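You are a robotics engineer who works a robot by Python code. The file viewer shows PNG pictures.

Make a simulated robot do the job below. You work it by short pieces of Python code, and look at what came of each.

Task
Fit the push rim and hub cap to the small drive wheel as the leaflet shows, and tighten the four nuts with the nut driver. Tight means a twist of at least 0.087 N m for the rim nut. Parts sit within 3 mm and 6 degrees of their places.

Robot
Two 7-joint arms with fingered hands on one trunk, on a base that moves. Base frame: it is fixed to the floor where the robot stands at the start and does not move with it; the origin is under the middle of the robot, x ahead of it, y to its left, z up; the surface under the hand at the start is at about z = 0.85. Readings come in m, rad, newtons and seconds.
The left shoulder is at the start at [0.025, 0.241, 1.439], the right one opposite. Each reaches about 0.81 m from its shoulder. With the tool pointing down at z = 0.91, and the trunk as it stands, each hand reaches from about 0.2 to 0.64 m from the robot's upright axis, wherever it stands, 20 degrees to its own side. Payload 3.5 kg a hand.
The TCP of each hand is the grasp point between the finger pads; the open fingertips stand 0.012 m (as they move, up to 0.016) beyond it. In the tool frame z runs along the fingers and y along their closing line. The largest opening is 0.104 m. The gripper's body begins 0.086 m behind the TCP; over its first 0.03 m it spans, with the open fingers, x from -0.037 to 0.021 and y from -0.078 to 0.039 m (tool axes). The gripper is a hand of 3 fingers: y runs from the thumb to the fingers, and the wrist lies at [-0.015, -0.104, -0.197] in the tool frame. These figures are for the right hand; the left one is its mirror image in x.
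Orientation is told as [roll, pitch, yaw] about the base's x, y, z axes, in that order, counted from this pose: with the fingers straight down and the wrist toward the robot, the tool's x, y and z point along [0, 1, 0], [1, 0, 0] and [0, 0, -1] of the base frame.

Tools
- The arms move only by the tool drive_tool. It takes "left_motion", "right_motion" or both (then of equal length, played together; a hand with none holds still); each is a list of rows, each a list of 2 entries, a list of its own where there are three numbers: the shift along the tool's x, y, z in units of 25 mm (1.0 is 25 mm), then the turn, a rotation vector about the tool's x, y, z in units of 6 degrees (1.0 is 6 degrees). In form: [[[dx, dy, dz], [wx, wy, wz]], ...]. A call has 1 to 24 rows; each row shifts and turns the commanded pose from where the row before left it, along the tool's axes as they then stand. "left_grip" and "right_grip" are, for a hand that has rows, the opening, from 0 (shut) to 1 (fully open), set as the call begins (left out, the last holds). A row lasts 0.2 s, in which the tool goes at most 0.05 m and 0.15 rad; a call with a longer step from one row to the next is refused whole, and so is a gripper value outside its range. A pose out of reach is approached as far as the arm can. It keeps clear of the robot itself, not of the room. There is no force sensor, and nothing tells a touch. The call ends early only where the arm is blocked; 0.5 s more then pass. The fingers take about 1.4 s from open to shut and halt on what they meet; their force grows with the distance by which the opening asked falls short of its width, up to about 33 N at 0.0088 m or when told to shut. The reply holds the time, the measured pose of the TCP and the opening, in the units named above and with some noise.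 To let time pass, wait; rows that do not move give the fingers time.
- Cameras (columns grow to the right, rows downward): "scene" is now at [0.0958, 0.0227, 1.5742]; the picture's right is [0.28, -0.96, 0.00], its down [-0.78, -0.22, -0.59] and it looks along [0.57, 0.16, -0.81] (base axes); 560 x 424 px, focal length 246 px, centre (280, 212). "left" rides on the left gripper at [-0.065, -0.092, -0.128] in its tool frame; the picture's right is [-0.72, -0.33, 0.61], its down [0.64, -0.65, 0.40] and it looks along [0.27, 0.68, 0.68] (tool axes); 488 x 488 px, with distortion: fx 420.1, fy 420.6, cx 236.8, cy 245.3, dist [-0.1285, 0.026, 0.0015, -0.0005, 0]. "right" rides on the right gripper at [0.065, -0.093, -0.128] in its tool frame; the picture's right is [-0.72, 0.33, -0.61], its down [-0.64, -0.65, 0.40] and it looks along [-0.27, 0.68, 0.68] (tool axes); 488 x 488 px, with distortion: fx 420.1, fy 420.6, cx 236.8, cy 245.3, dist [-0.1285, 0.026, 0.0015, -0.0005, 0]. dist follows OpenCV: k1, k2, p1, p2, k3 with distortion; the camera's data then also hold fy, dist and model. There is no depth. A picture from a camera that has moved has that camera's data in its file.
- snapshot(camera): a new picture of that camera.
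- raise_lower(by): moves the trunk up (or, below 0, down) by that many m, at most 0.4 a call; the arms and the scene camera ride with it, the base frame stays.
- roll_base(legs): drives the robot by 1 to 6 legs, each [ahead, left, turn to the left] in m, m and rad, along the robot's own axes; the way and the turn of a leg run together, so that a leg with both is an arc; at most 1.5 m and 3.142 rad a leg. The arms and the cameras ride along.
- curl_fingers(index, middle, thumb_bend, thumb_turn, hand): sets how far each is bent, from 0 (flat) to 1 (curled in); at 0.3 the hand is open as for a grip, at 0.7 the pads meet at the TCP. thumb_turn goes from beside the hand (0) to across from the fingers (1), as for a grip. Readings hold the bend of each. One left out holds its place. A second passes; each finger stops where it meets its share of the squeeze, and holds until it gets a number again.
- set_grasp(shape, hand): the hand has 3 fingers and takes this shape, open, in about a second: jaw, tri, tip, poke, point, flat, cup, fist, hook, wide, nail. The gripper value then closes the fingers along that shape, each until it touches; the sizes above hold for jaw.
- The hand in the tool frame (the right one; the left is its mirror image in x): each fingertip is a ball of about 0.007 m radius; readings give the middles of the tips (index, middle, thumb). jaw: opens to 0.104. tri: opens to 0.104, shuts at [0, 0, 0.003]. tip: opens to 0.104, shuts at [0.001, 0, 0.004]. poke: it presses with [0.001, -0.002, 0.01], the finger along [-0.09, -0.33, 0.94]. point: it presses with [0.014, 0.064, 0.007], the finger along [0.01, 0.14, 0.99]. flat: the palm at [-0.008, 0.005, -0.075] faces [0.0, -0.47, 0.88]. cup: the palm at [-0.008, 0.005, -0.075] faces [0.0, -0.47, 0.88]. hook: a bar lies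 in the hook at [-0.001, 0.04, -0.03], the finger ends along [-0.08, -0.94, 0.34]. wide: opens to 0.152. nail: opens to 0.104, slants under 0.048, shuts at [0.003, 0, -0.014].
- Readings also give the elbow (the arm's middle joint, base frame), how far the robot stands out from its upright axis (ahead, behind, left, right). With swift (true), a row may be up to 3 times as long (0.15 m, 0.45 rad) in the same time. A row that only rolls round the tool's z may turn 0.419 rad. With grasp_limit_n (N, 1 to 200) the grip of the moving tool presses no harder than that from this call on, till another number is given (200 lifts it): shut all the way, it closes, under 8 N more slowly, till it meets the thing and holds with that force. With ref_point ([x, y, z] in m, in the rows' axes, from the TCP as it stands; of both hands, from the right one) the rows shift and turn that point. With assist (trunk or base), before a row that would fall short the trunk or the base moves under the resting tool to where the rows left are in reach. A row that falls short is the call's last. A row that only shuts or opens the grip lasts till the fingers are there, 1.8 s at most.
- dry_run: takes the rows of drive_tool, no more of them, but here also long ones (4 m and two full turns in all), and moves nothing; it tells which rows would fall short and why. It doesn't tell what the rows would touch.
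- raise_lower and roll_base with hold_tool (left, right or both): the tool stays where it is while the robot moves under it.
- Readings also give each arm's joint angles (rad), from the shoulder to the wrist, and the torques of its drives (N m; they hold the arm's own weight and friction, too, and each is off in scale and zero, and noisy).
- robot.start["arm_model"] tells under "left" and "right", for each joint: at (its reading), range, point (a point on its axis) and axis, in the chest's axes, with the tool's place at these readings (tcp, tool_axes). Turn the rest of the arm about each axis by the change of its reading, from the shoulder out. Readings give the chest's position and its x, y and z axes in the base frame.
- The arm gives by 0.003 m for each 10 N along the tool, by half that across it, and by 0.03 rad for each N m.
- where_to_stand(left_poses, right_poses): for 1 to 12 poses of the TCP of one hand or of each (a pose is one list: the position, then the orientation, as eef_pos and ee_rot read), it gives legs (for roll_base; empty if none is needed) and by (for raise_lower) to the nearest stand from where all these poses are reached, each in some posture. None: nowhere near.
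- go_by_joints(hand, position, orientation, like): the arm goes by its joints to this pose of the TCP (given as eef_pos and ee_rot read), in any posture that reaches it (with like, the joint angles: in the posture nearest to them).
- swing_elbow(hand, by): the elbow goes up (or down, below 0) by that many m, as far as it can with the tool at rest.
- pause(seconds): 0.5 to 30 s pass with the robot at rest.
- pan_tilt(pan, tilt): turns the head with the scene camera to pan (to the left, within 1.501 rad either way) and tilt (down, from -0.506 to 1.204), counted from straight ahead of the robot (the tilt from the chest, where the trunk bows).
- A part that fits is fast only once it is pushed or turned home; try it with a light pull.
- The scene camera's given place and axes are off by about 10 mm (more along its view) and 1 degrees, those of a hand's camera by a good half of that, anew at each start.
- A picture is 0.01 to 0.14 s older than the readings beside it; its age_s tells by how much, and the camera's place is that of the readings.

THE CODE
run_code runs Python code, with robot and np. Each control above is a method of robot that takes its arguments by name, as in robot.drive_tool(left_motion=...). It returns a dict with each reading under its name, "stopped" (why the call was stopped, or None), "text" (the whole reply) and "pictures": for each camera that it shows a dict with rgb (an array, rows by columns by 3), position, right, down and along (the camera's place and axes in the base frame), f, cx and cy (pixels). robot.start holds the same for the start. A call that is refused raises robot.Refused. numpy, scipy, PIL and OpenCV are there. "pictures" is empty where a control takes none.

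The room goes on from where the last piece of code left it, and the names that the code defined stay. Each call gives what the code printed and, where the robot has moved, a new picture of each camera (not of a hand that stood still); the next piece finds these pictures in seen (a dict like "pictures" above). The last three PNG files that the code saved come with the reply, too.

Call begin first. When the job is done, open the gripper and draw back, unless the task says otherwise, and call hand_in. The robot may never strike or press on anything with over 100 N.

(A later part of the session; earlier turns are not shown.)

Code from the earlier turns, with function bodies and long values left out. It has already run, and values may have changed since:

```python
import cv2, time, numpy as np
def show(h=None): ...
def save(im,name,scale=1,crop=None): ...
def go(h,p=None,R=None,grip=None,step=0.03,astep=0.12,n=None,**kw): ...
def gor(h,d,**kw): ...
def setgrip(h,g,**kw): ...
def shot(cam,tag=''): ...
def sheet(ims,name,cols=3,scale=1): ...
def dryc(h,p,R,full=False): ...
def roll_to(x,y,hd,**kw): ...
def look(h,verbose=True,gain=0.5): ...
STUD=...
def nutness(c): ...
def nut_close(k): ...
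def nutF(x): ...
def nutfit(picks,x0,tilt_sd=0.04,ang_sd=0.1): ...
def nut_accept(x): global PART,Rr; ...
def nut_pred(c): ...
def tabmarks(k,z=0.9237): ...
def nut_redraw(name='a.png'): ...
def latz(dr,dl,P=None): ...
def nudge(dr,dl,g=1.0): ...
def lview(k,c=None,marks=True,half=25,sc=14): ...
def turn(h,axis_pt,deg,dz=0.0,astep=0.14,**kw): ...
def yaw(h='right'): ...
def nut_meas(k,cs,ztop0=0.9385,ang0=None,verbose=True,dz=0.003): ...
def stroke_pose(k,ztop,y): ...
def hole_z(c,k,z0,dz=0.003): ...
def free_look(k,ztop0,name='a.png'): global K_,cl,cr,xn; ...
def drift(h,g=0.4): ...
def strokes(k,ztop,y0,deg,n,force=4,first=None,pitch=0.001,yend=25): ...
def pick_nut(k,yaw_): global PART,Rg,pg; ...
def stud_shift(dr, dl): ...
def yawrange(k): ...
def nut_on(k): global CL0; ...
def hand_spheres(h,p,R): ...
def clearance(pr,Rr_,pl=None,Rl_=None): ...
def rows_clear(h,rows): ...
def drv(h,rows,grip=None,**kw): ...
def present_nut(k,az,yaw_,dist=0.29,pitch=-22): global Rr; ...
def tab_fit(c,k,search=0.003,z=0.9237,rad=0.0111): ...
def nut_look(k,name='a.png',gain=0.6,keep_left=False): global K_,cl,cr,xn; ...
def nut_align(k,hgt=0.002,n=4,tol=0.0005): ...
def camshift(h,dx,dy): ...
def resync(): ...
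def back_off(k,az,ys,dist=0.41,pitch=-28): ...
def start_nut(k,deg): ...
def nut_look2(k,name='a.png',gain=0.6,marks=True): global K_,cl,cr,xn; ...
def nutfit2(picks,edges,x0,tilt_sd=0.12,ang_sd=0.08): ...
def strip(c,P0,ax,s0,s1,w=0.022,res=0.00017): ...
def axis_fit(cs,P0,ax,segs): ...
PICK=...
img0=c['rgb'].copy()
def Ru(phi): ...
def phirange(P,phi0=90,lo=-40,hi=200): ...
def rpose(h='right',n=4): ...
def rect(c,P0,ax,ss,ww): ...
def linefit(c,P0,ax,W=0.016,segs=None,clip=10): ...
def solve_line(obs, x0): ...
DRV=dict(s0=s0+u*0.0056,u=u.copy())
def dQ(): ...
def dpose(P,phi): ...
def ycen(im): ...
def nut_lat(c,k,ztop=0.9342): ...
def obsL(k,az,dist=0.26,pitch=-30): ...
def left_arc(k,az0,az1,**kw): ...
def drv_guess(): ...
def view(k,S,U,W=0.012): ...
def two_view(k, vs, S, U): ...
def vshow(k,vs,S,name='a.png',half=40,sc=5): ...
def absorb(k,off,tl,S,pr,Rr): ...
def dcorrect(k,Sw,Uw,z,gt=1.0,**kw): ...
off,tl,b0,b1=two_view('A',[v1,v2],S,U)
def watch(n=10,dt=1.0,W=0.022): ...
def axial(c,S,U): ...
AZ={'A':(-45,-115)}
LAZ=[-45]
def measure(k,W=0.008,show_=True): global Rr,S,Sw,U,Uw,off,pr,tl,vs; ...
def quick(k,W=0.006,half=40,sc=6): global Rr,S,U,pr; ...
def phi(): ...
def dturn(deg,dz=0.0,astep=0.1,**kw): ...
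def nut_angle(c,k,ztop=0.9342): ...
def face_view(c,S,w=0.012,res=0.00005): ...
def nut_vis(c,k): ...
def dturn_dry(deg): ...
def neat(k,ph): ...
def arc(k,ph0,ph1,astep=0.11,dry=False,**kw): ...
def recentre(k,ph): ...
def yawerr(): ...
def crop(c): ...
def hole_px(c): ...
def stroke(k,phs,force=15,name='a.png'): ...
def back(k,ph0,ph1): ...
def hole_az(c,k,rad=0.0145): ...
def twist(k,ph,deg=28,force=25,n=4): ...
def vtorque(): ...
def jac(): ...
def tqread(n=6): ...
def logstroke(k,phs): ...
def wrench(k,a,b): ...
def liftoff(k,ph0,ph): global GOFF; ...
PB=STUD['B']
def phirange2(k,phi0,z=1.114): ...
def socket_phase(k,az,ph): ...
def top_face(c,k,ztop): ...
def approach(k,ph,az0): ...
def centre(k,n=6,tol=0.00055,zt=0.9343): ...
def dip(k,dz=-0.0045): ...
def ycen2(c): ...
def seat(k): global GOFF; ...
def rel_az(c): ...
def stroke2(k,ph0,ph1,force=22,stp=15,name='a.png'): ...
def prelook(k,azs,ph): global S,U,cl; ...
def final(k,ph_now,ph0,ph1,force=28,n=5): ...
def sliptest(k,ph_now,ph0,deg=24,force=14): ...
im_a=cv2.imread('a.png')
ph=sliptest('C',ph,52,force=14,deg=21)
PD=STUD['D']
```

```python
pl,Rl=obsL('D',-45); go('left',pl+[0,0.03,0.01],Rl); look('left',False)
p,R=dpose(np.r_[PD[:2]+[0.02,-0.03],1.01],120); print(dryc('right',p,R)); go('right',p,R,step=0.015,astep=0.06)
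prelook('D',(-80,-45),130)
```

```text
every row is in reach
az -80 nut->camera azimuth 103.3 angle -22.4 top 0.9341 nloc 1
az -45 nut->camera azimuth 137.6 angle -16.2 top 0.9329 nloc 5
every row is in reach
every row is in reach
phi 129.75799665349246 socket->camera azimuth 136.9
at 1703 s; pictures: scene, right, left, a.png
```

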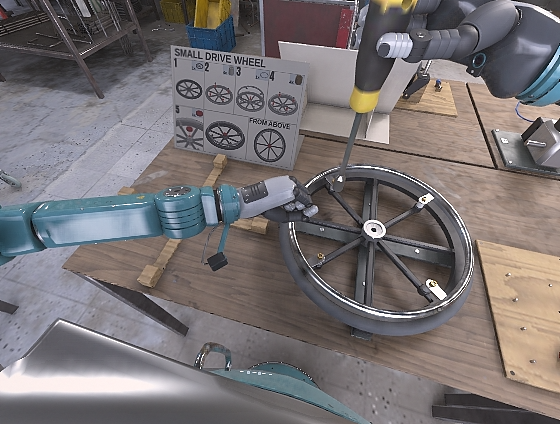

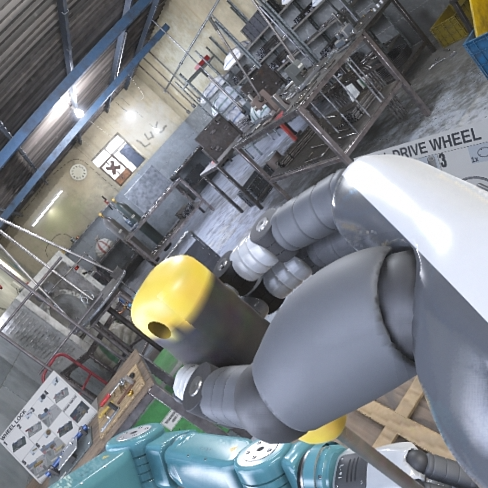

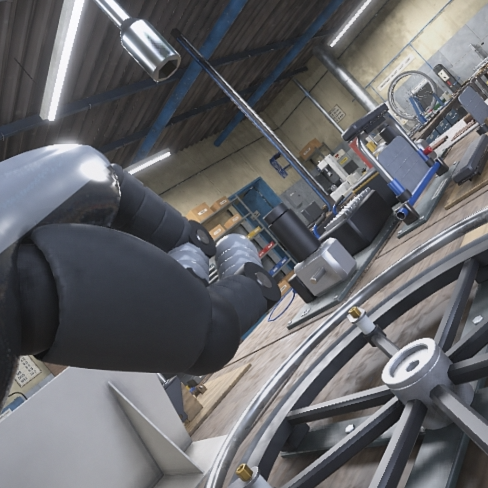

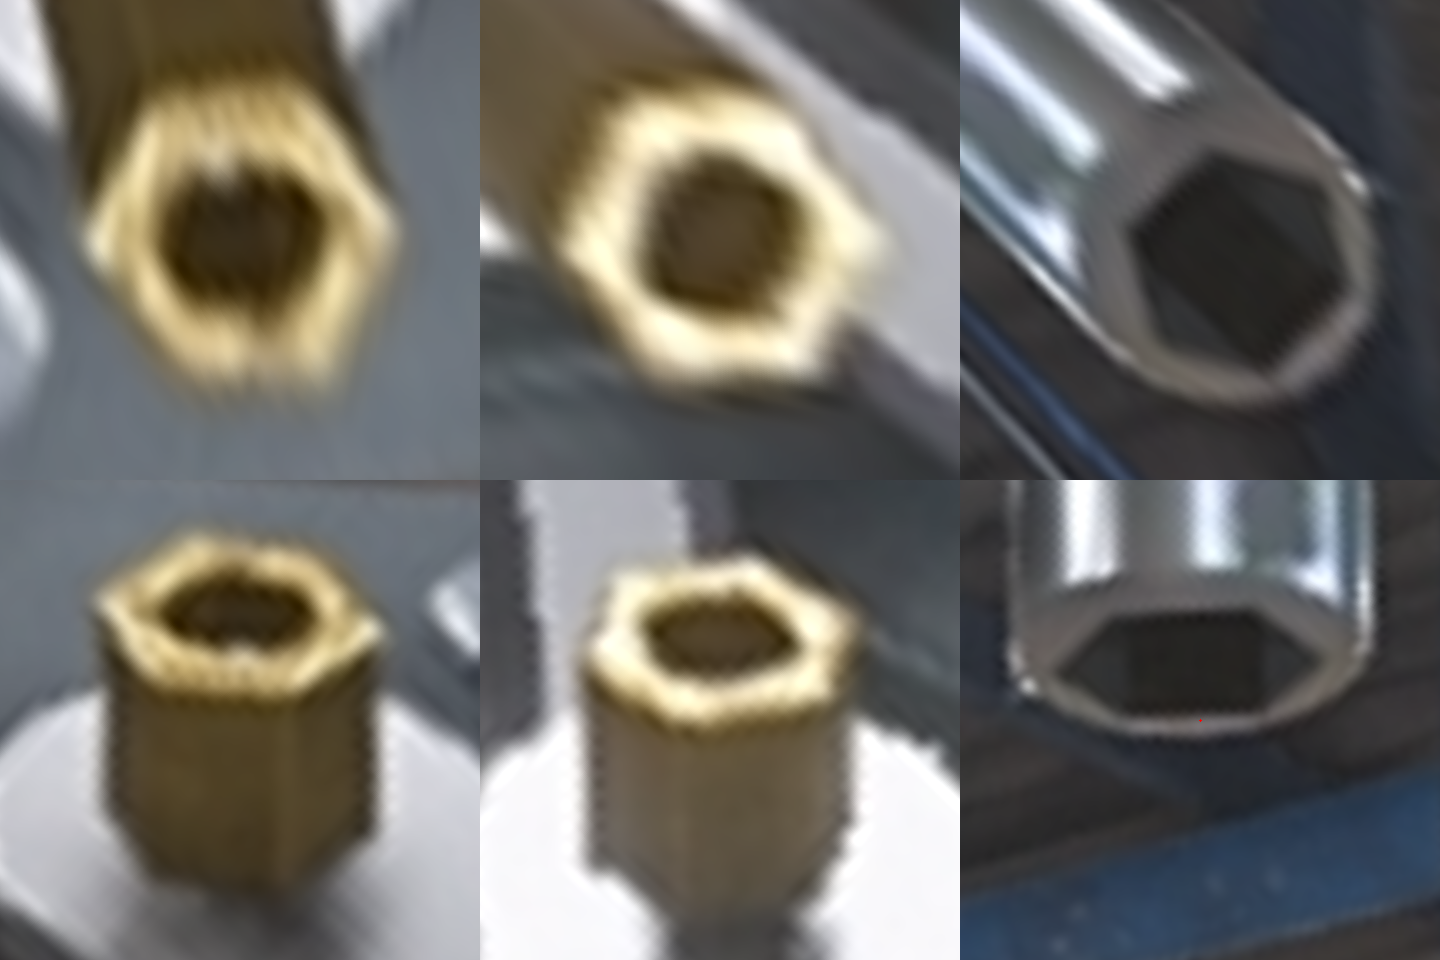

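```python
go('left',*obsL('D',-45))
p,R=dpose(np.r_[PD[:2],1.0],130); go('right',p,R,step=0.02,astep=0.06)
p,R=dpose(np.r_[PD[:2],1.0],86.8); print(dryc('right',p,R))
approach('D',86.8,-45)
centre('D')
```

```text
every row is in reach
off mm [0.26 4.39] z 0.9445 tilt [-0.13 -0.65] ax [-0.7 -0.1] scores [np.float64(18.1), np.float64(20.2)] nut d [np.float64(-1.25), np.float64(-0.45)] s0 [-0.1926 -0.0047  0.0011] u [ 1.     0.016 -0.023]
off mm [ 0.81 -0.43] z 0.935 tilt [-0.19 -0.01] ax [-0.2 -0.1] scores [np.float64(19.0), np.float64(20.3)] nut d [np.float64(0.05), np.float64(-1.2)] s0 [-0.1928 -0.0023  0.0001] u [ 1.     0.007 -0.023]
off mm [ 0.69 -0.25] z 0.9349 tilt [-0.06 -0.02] ax [-0.2  0.6] scores [np.float64(21.7), np.float64(18.7)] nut d [np.float64(-1.1), np.float64(0.65)] s0 [-0.1926 -0.0027  0.0005] u [ 1.     0.008 -0.024]
off mm [-0.16  0.22] z 0.935 tilt [-0.1  -0.16] ax [-0.1 -0.5] scores [np.float64(19.1), np.float64(21.7)] nut d [np.float64(0.4), np.float64(-0.45)] s0 [-0.1929 -0.0025  0.001 ] u [ 1.     0.007 -0.027]
phi 86.9
at 1723 s; pictures: scene, right, left, a.png
```

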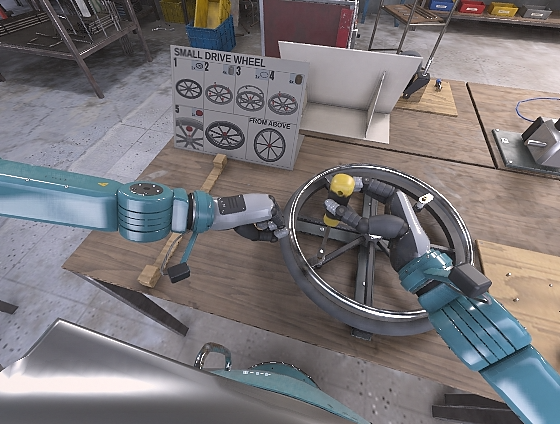

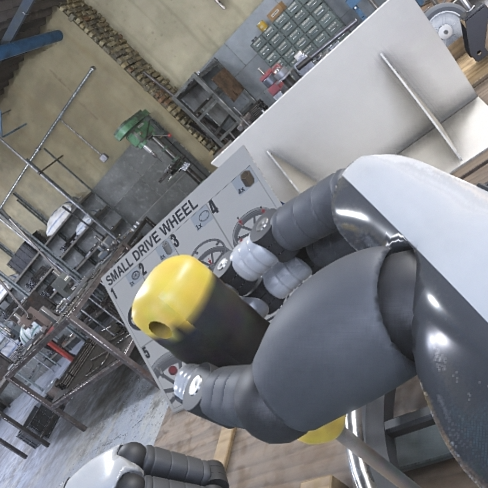

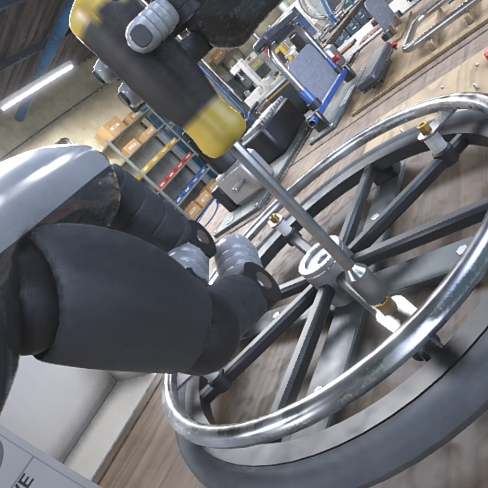

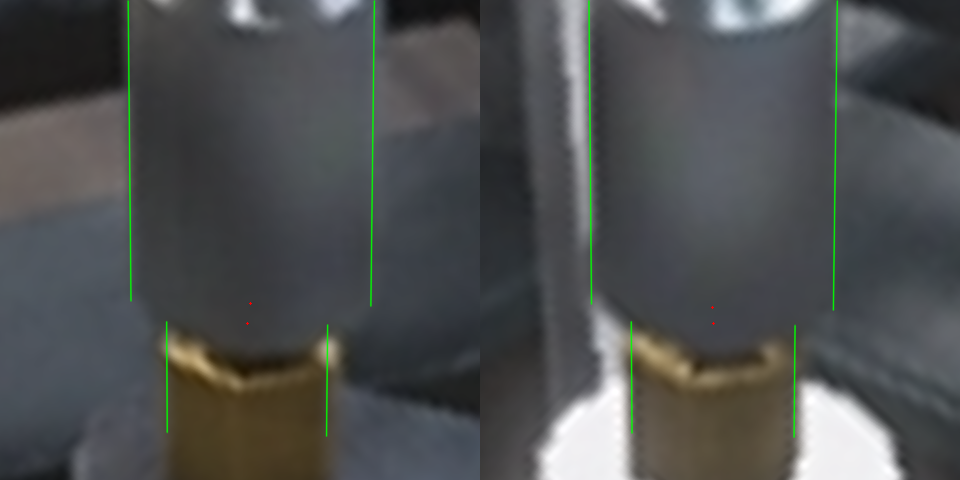

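```python
i1=dip('D',-0.005); save(i1,'a.png')
```

```text
socket z by arm 0.9308 seen 0.9301 lat mm -0.12 tilt -0.11 score 20.5 phi 86.9 gap 0.0226
nut visible 0.9 [3.83, 1.05, 3.04, 4.63, -0.38, 1.13, 0.02]
at 1724 s; pictures: scene, right, a.png
```

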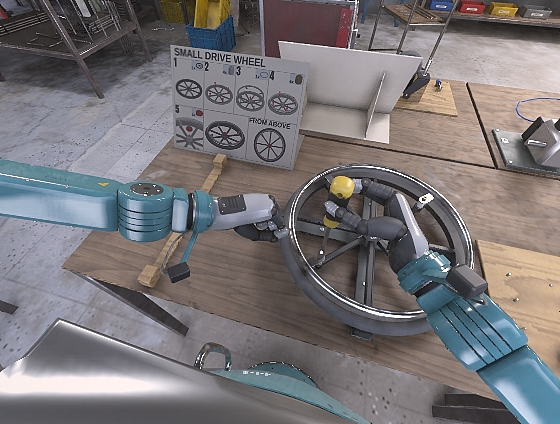

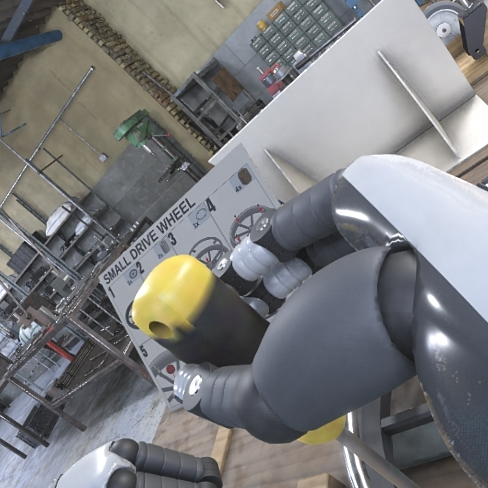

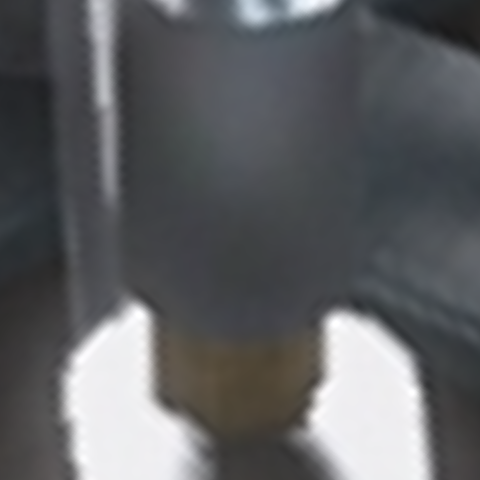

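```python
gor('right',[0,0,-0.003],n=2); c,i1=quick('D',half=24,sc=10)
gor('right',[0,0,-0.003],n=2); c,i2=quick('D',half=24,sc=10)
sheet([i1,i2],'a.png',2)
```

```text
socket z by arm 0.9264 seen 0.9268 lat mm 0.06 tilt 0.0 score 20.4 phi 86.9 gap 0.0221
socket z by arm 0.923 seen 0.9242 lat mm 0.18 tilt 0.0 score 21.4 phi 86.9 gap 0.0221
at 1725 s; pictures: scene, right, a.png
```

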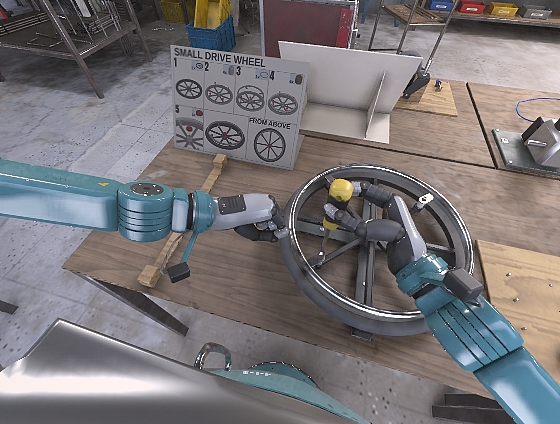

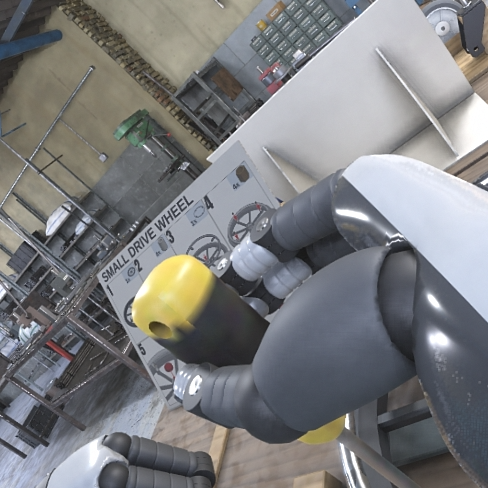

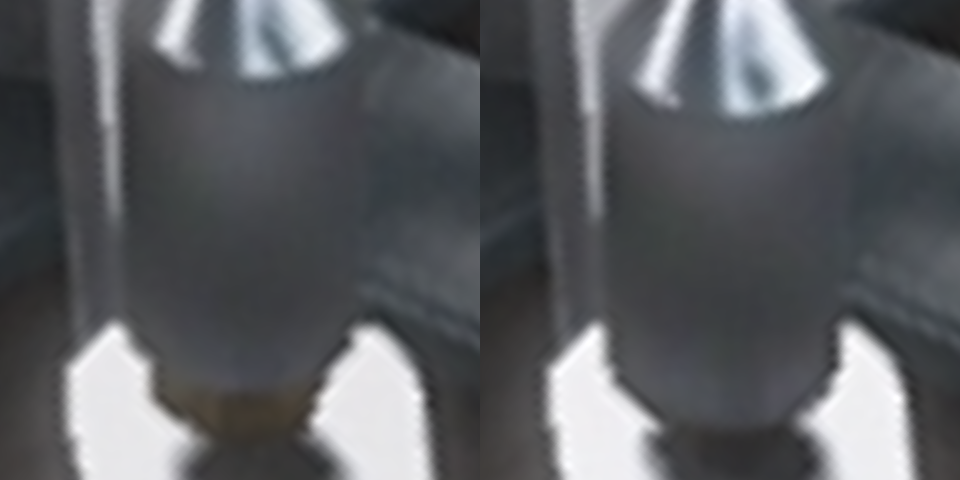

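```python
setgrip('right',0.35,grasp_limit_n=20); c,i3=quick('D',W=0.012,half=24,sc=10)
setgrip('right',0.52); ph=phi(); GOFF=np.array([-0.190,-0.001,0.0015]); go('right',*neat('D',ph),step=0.004,astep=0.04)
DRV['s0']=GOFF.copy(); DRV['u']=np.array([1.,0,0])
print([round(float(clearance(*neat('D',a))),3) for a in (80,120,175)],arc('D',ph,175,dry=True))
arc('D',ph,175); recentre('D',175); print(arc('D',175,80,dry=True))
ph=stroke2('D',175,80,name='a.png',stp=19)
arc('D',ph,175); recentre('D',175)
ph=stroke2('D',175,80,name='c.png',stp=19,force=25)
```

```text
socket z by arm 0.9231 seen 0.9216 lat mm 0.03 tilt -0.4 score 22.2 phi 86.9 gap 0.0349
[0.053, 0.053, 0.047] every row is in reach
every row is in reach
open: hole 37
phi 175 yaw err 0.43 gap 0.0249 shift px [0. 0.] hole 36 tq6 0.38
phi 156 yaw err 0.75 gap 0.0242 shift px [-2.  1.] hole 38 tq6 0.53
phi 137 yaw err 0.21 gap 0.0228 shift px [-5.  1.] hole 37 tq6 0.73
phi 118 yaw err 0.53 gap 0.0226 shift px [-3.  2.] hole 37 tq6 0.86
phi 99 yaw err 0.57 gap 0.0228 shift px [-3.  2.] hole 35 tq6 1.18
phi 80 yaw err 0.72 gap 0.0226 shift px [-2.  1.] hole 36 tq6 0.86
open: hole 40
socket z by arm 0.9236 seen 0.9219 lat mm 0.19 tilt -0.22 score 21.7 phi 80.6 gap 0.0531
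open: hole -52
phi 175 yaw err -0.09 gap 0.0242 shift px [0. 0.] hole -49 tq6 0.5
phi 156 yaw err 0.52 gap 0.0208 shift px [-2. -1.] hole -45 tq6 0.29
phi 137 yaw err 0.33 gap 0.0207 shift px [-2. -1.] hole -47 tq6 0.22
phi 118 yaw err 0.76 gap 0.0206 shift px [-1.  1.] hole -45 tq6 0.09
phi 99 yaw err 0.57 gap 0.021 shift px [-1. -1.] hole -44 tq6 0.5
phi 80 yaw err 0.49 gap 0.021 shift px [-1. -1.] hole -43 tq6 1.38
open: hole -41
socket z by arm 0.9237 seen 0.9216 lat mm 0.22 tilt -0.31 score 22.0 phi 80.1 gap 0.0531
at 1760 s; pictures: scene, right, a.png, c.png
```

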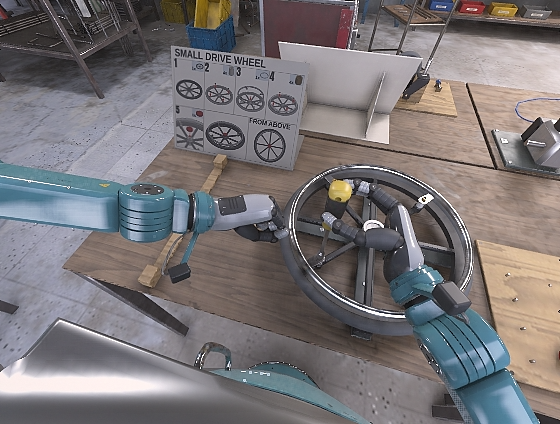

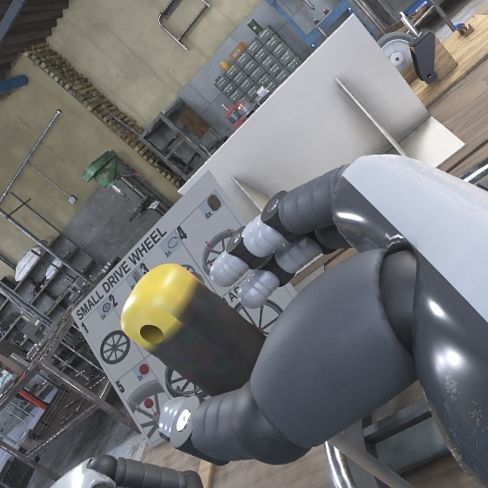

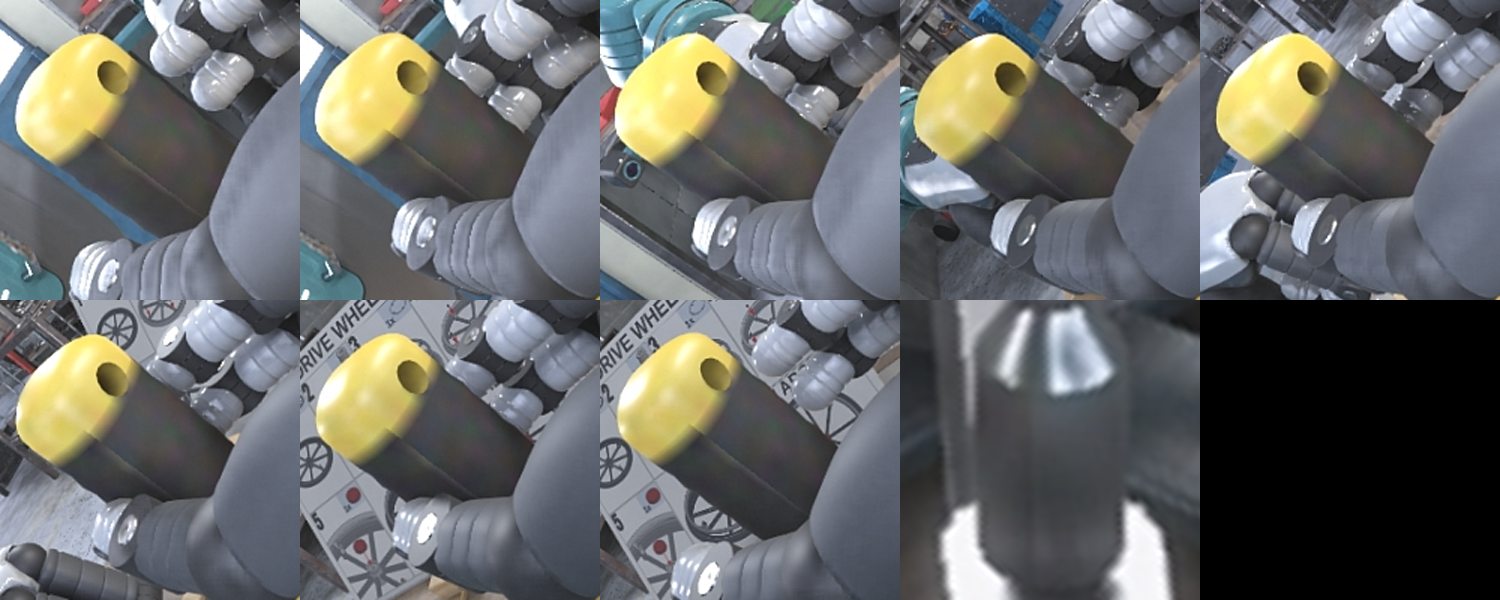

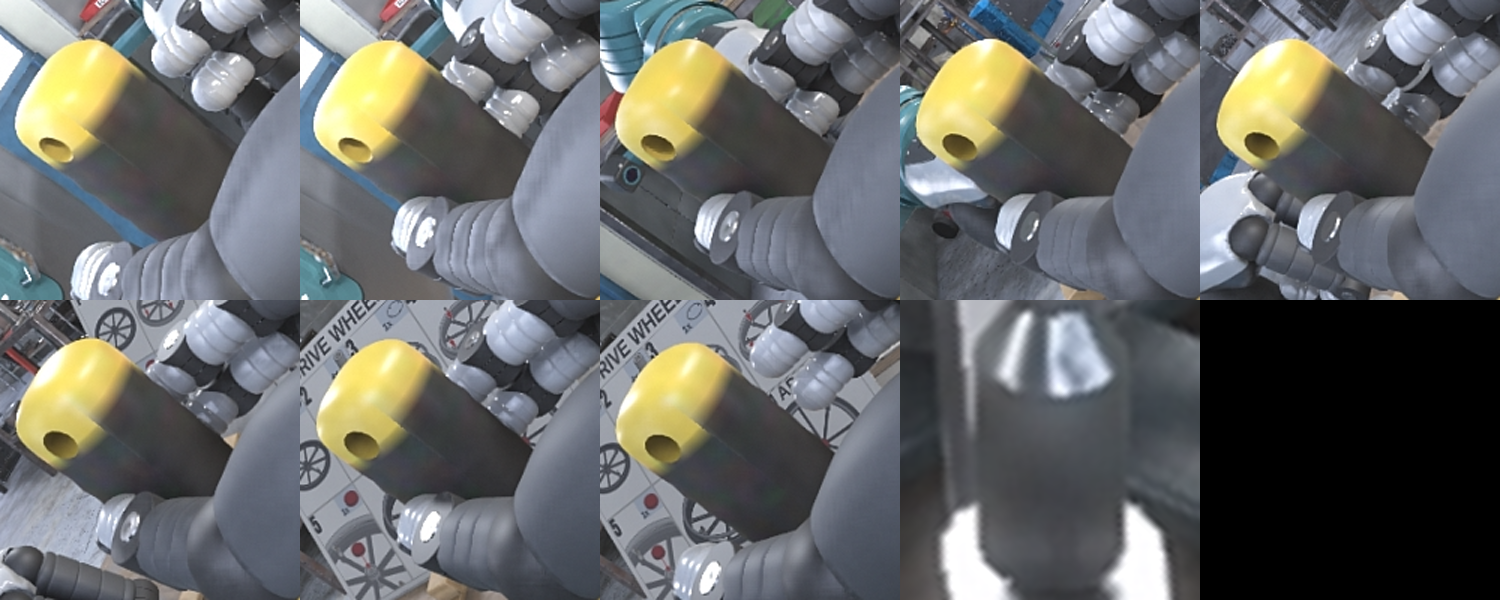

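```python
ph=final('D',ph,165,110)
```

```text
165 wrist moment about z 0.0 (x,y [-0.1  -0.03] ) dyaw 0.11 = N m 0.07 gap 0.023
154 wrist moment about z 0.04 (x,y [0.2  0.16] ) dyaw 0.23 = N m 0.13 gap 0.0225
143 wrist moment about z 0.65 (x,y [0.66 0.23] ) dyaw 0.29 = N m 0.17 gap 0.0221
132 wrist moment about z 0.61 (x,y [0.55 0.18] ) dyaw 0.63 = N m 0.37 gap 0.0231
121 wrist moment about z 0.59 (x,y [0.96 0.08] ) dyaw 0.23 = N m 0.13 gap 0.0236
110 wrist moment about z -0.12 (x,y [ 0.52 -0.09] ) dyaw 0.46 = N m 0.27 gap 0.0236
socket z by arm 0.9249 seen 0.9216 lat mm 0.21 tilt -0.18 score 21.6 phi 109.9 gap 0.0531
at 1782 s; pictures: scene, right, a.png
```

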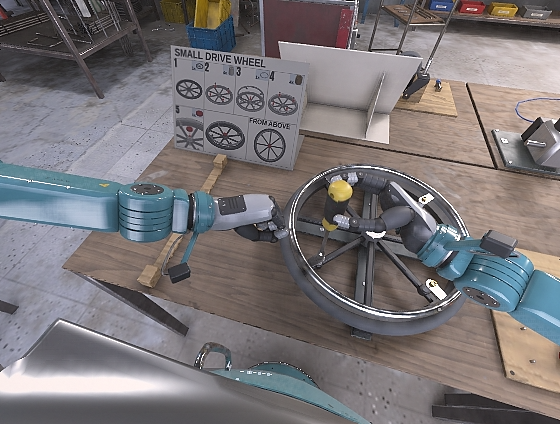

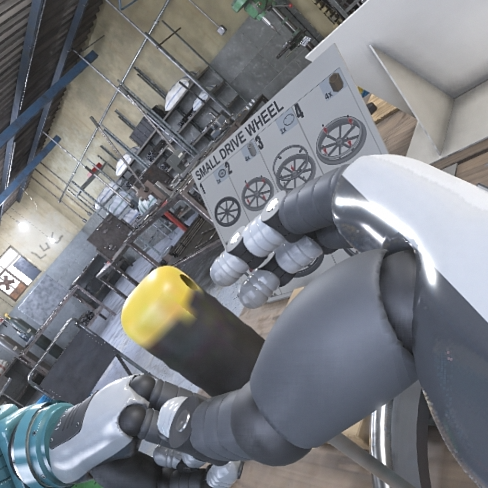

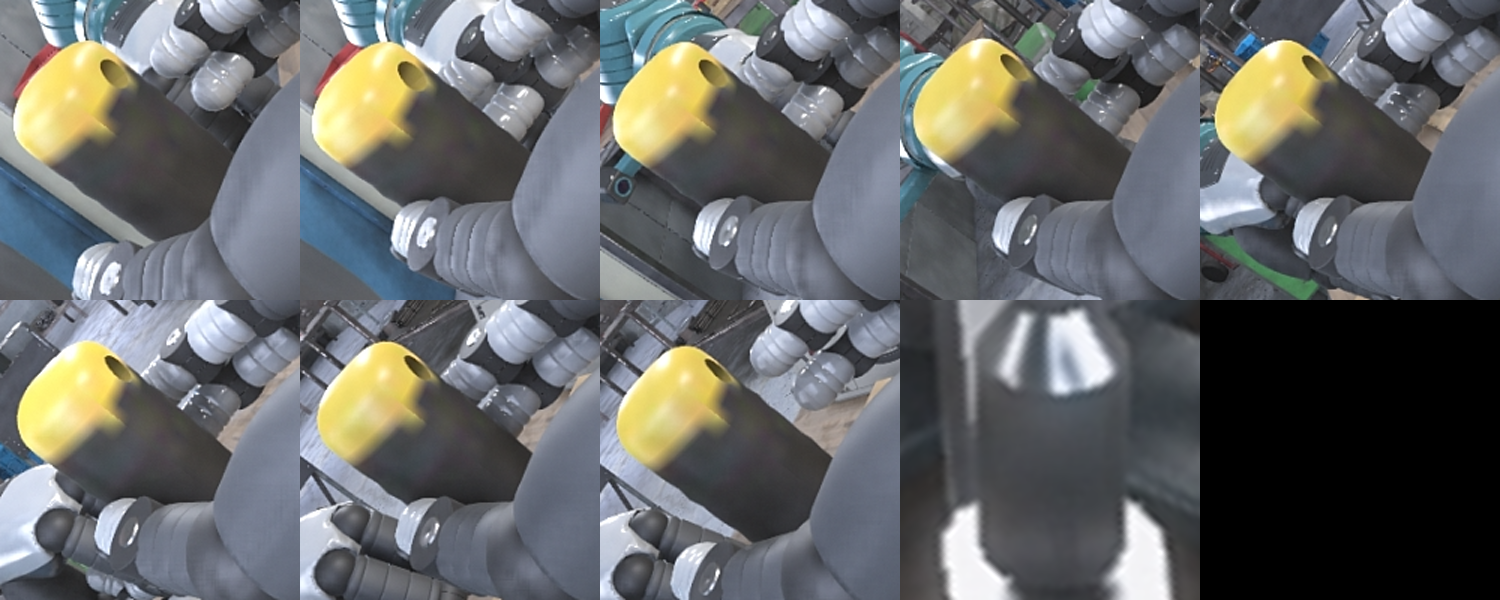

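```python
ph=final('D',ph,168,138)
```

```text
168 wrist moment about z 0.14 (x,y [-0.05 -0.11] ) dyaw 0.34 = N m 0.2 gap 0.0298
162 wrist moment about z 0.14 (x,y [-0.07  0.01] ) dyaw 0.11 = N m 0.07 gap 0.0258
156 wrist moment about z 0.37 (x,y [-0.05 -0.  ] ) dyaw 0.23 = N m 0.13 gap 0.0258
150 wrist moment about z 0.4 (x,y [-0.56 -0.29] ) dyaw 0.57 = N m 0.33 gap 0.0261
144 wrist moment about z 0.8 (x,y [-0.2  -0.09] ) dyaw 0.63 = N m 0.37 gap 0.0259
138 wrist moment about z 0.47 (x,y [-0.42 -0.05] ) dyaw 0.57 = N m 0.33 gap 0.0267
socket z by arm 0.9247 seen 0.9218 lat mm 0.14 tilt -0.37 score 21.1 phi 138.0 gap 0.0535
at 1799 s; pictures: scene, right, a.png
```

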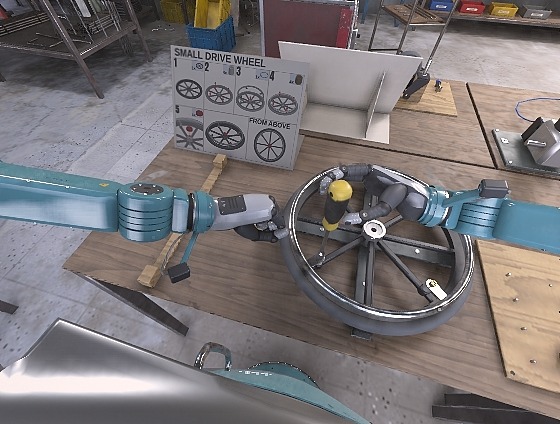

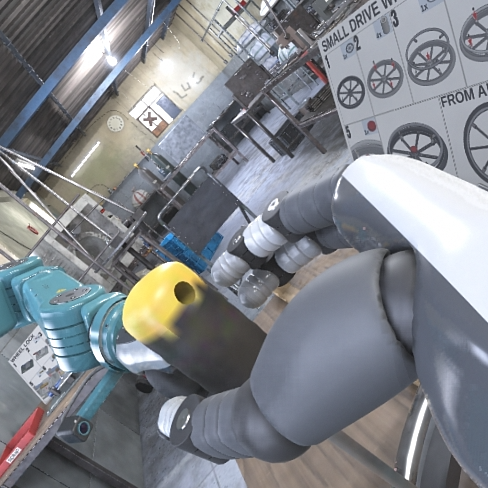

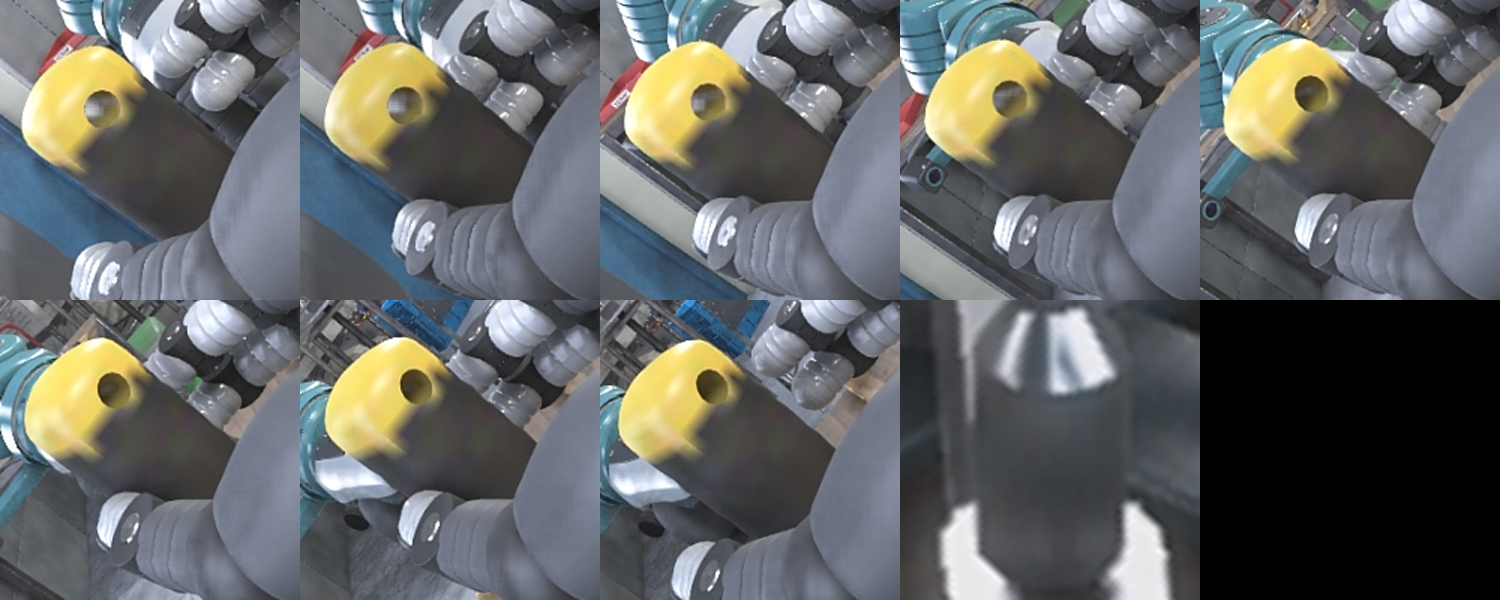

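```python
aD=liftoff('D',ph,130)
gor('right',[0,0,0.02],step=0.01)
measure('D',W=0.022,show_=False); print(rel_az(dict(rgb=img0)),rel_az(shot('right')))
```

```text
[[0.0092, 0.0183, 0.0044], [-0.0079, 0.0184, 0.0037], [0.0002, -0.0231, 0.0042]]
[[0.0092, 0.0183, 0.0044], [-0.009, 0.0178, 0.0042], [0.0002, -0.0225, 0.0033]]
socket z by arm 0.9276 seen 0.9274 lat mm 0.67 tilt -0.4 score 20.3 phi 130.1 gap 0.0259
socket z by arm 0.9442 seen 0.9443 lat mm 1.46 tilt -0.71 score 21.4 phi 130.1 gap 0.026
nut D angle -12.7 top 0.9335 HEXOFF if no roll -22.8
off mm [-0.61 -2.39] z 0.9642 tilt [0.3  0.52] ax [0.5 1.2] scores [np.float64(22.7), np.float64(22.4)] nut d [np.float64(-0.1), np.float64(0.95)] s0 [-0.1906 -0.0039 -0.0044] u [1.    0.014 0.007]
None 46
at 1809 s; pictures: scene, right, left, a.png
```

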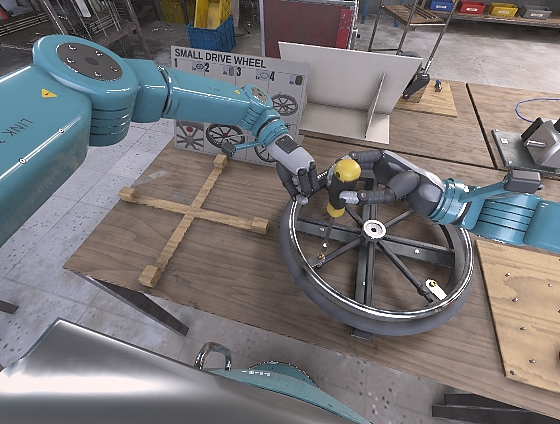

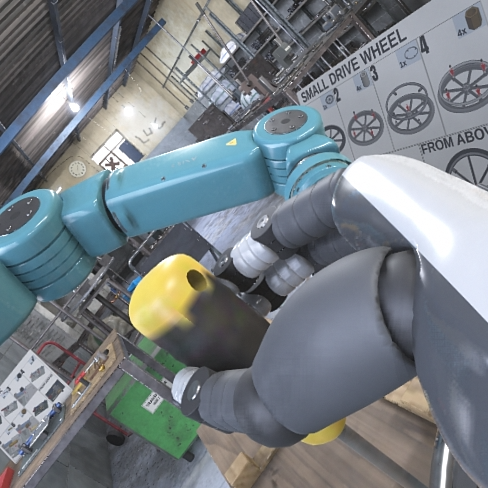

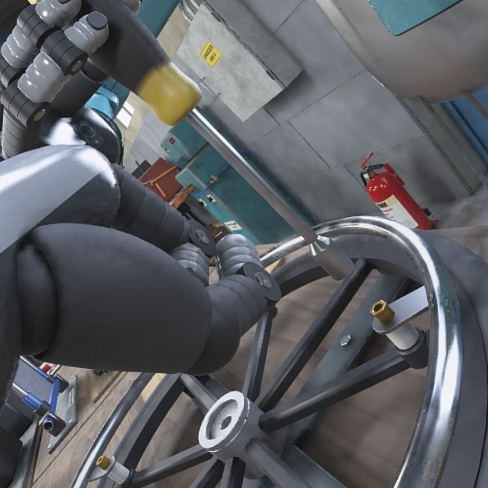

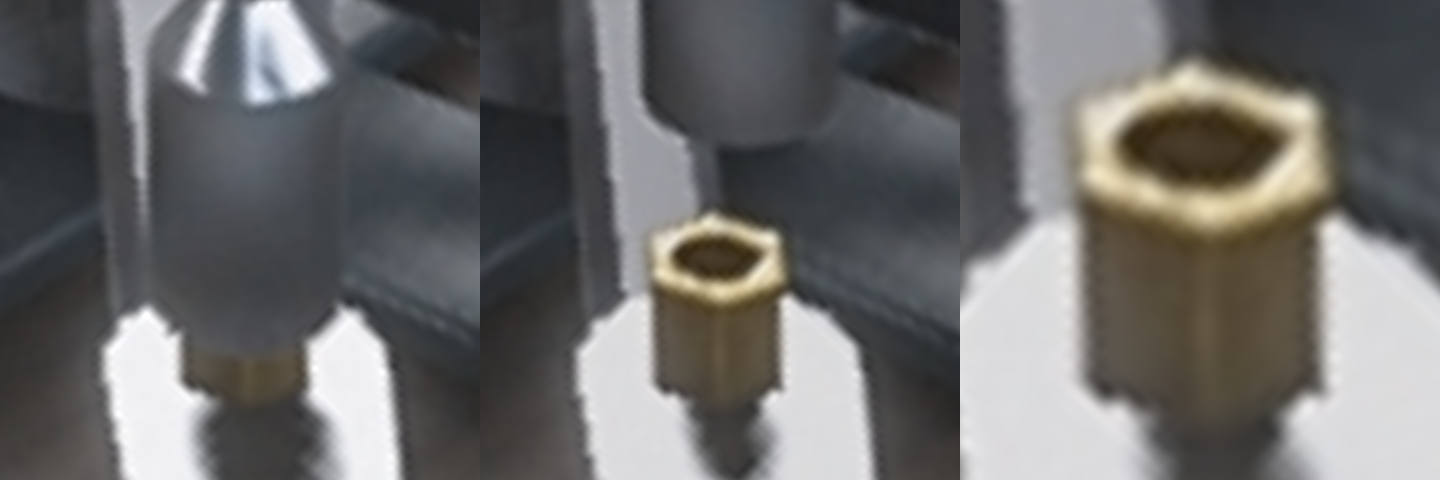

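```python
HEXOFF=-18.5
left_arc('D',-110,-50)
pl,Rl=obsL('D',-45,dist=0.30); go('left',pl+[0.05,0.04,0.02],Rl)
p,R=dpose(np.r_[PD[:2]+[0.08,-0.03],1.02],110); go('right',p,R,step=0.015,astep=0.06)
print(PICK['base'])
r=roll_to(0.176,0.019,6.9); print(r['stopped']); show()
print(phirange2('B',85))
```

```text
[0.1788 0.0188 0.119 ]
base [0.1746 0.0194 0.114 ] chest [0.2001, 0.022, 1.2808]
None
left p [0.5517 0.2071 1.055 ] rpy [  0.  -29.9 -50.4] gap 0.0 q [1.791, 1.283, -2.162, 2.304, 0.298, -0.079, 1.014] t 1816.7
right p [0.6303 0.032  1.2129] rpy [90.6 -0.6 19.8] gap 0.0256 q [1.443, 0.977, -1.614, 1.995, 0.726, 0.204, 2.215] t 1816.7
[(121.0, 'the arm is stretched'), (19.0, 'the arm would meet the other arm')]
at 1817 s; pictures: scene, right, left
```

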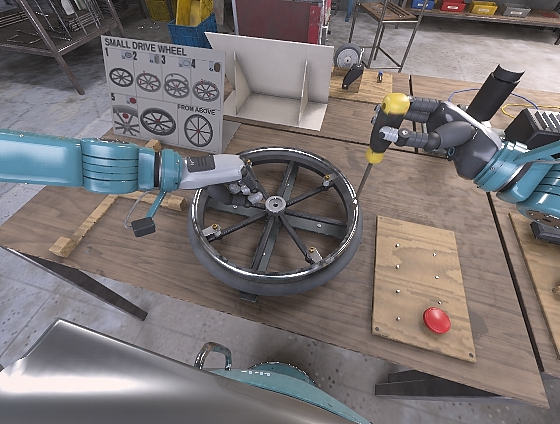

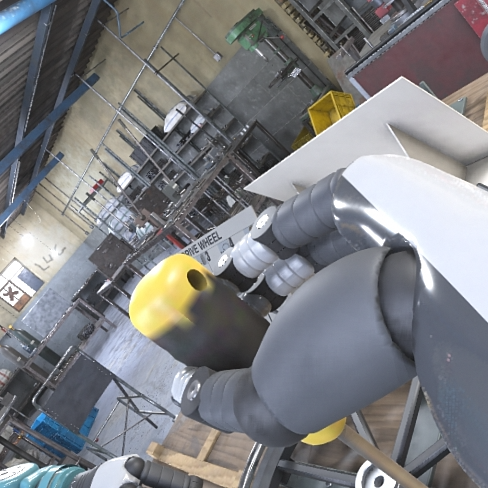

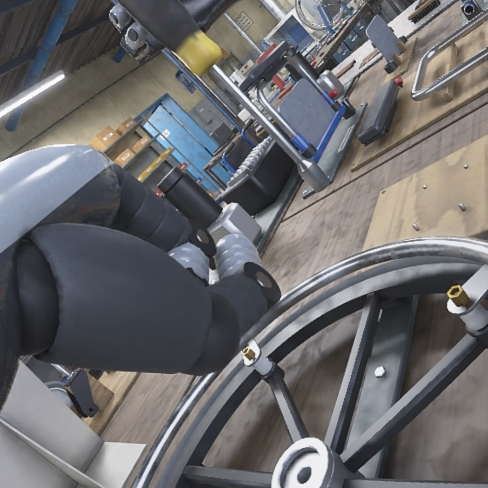

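```python
p,R=dpose(np.r_[PB[:2]+[-0.01,-0.03],1.01],100); go('right',p,R,step=0.015,astep=0.06)
AZ['B']=(-3,-58)
print(dryc('left',*obsL('B',-58)))
prelook('B',(-58,-20),100)
```

```text
every row is in reach
az -58 nut->camera azimuth 124.0 angle 4.0 top 0.9331 nloc 12
az -20 nut->camera azimuth 162.4 angle 11.5 top 0.9338 nloc 41
every row is in reach
every row is in reach
phi 99.57651679257565 socket->camera azimuth 159.2
at 1828 s; pictures: scene, right, left, a.png
```

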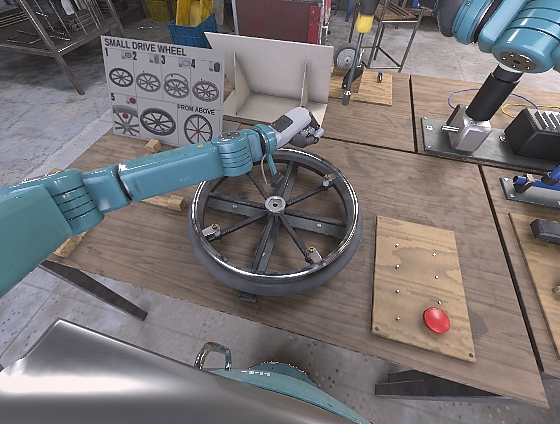

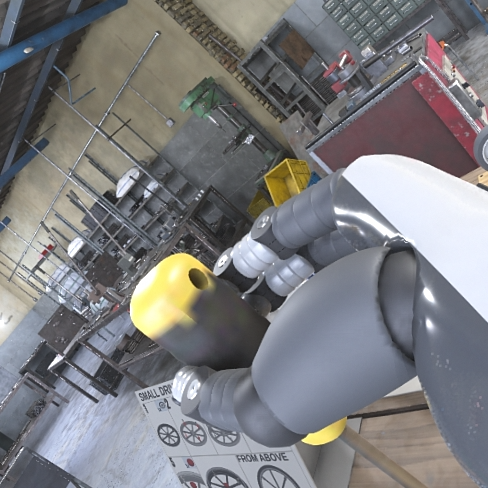

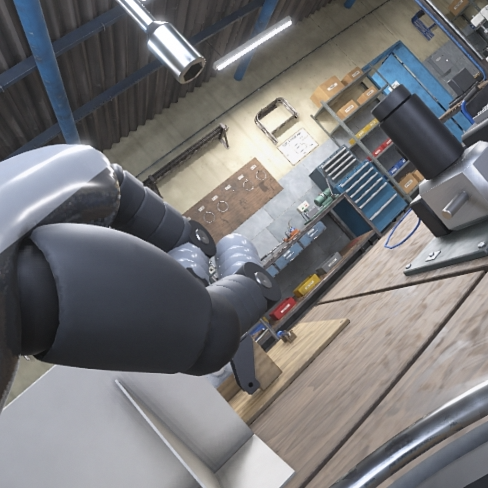

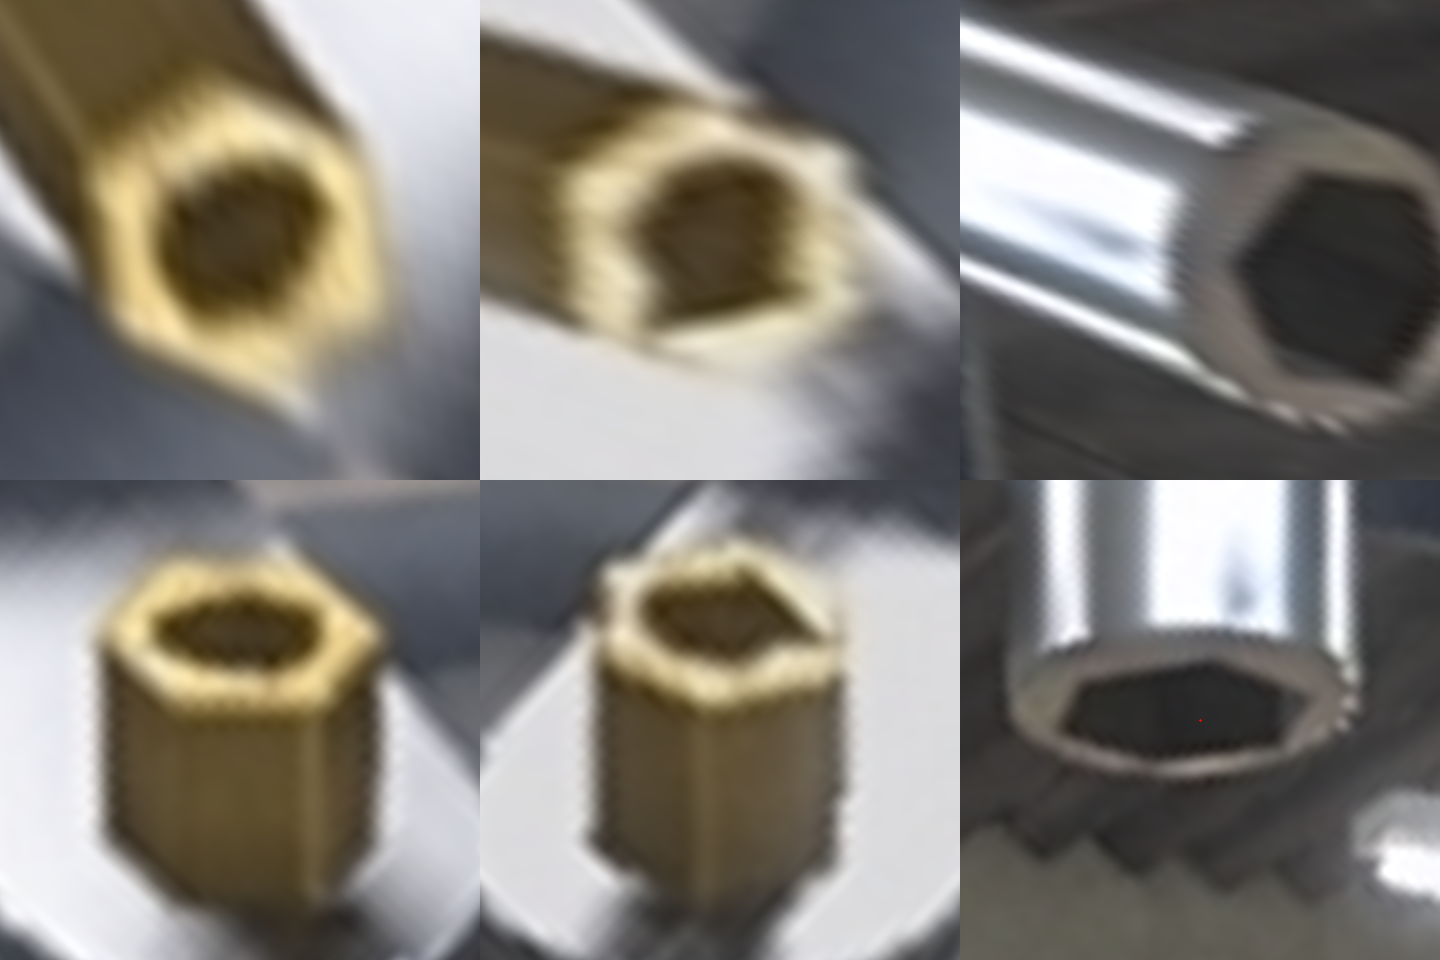

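```python
approach('B',82.6,-58)
centre('B',zt=0.9338)
if np.linalg.norm(off)<0.0006:
    i1=dip('B',-0.0048); save(i1,'b.png')
```

```text
off mm [-1.03  1.45] z 0.9464 tilt [-0.29 -0.5 ] ax [0.5 0.8] scores [np.float64(25.7), np.float64(21.5)] nut d [np.float64(-0.8), np.float64(-1.5)] s0 [-0.19   -0.0043 -0.0054] u [ 1.     0.01  -0.001]
off mm [-0.27 -0.4 ] z 0.9356 tilt [ 0.55 -0.22] ax [-1.8 -2.4] scores [np.float64(20.1), np.float64(23.6)] nut d [np.float64(-0.95), np.float64(-0.65)] s0 [-0.1921 -0.0051 -0.0041] u [ 1.     0.018 -0.002]
off mm [-0.25  0.3 ] z 0.9354 tilt [ 0.21 -0.24] ax [ 0.4 -0.3] scores [np.float64(23.9), np.float64(22.1)] nut d [np.float64(-0.6), np.float64(-0.55)] s0 [-0.192  -0.0048 -0.0035] u [ 1.     0.01  -0.003]
off mm [ 0.35 -0.1 ] z 0.934 tilt [ 0.12 -0.27] ax [0.5 0.8] scores [np.float64(21.9), np.float64(24.4)] nut d [np.float64(-0.65), np.float64(-0.8)] s0 [-0.1914 -0.0027 -0.0038] u [ 1.     0.011 -0.004]
phi 82.7
socket z by arm 0.9307 seen 0.9309 lat mm -0.7 tilt 0.4 score 25.1 phi 82.7 gap 0.021
nut visible 7.1 [11.05, -0.27, 5.09, 4.29, -0.13, 0.96, 0.03]
at 1844 s; pictures: scene, right, left, a.png, b.png
```

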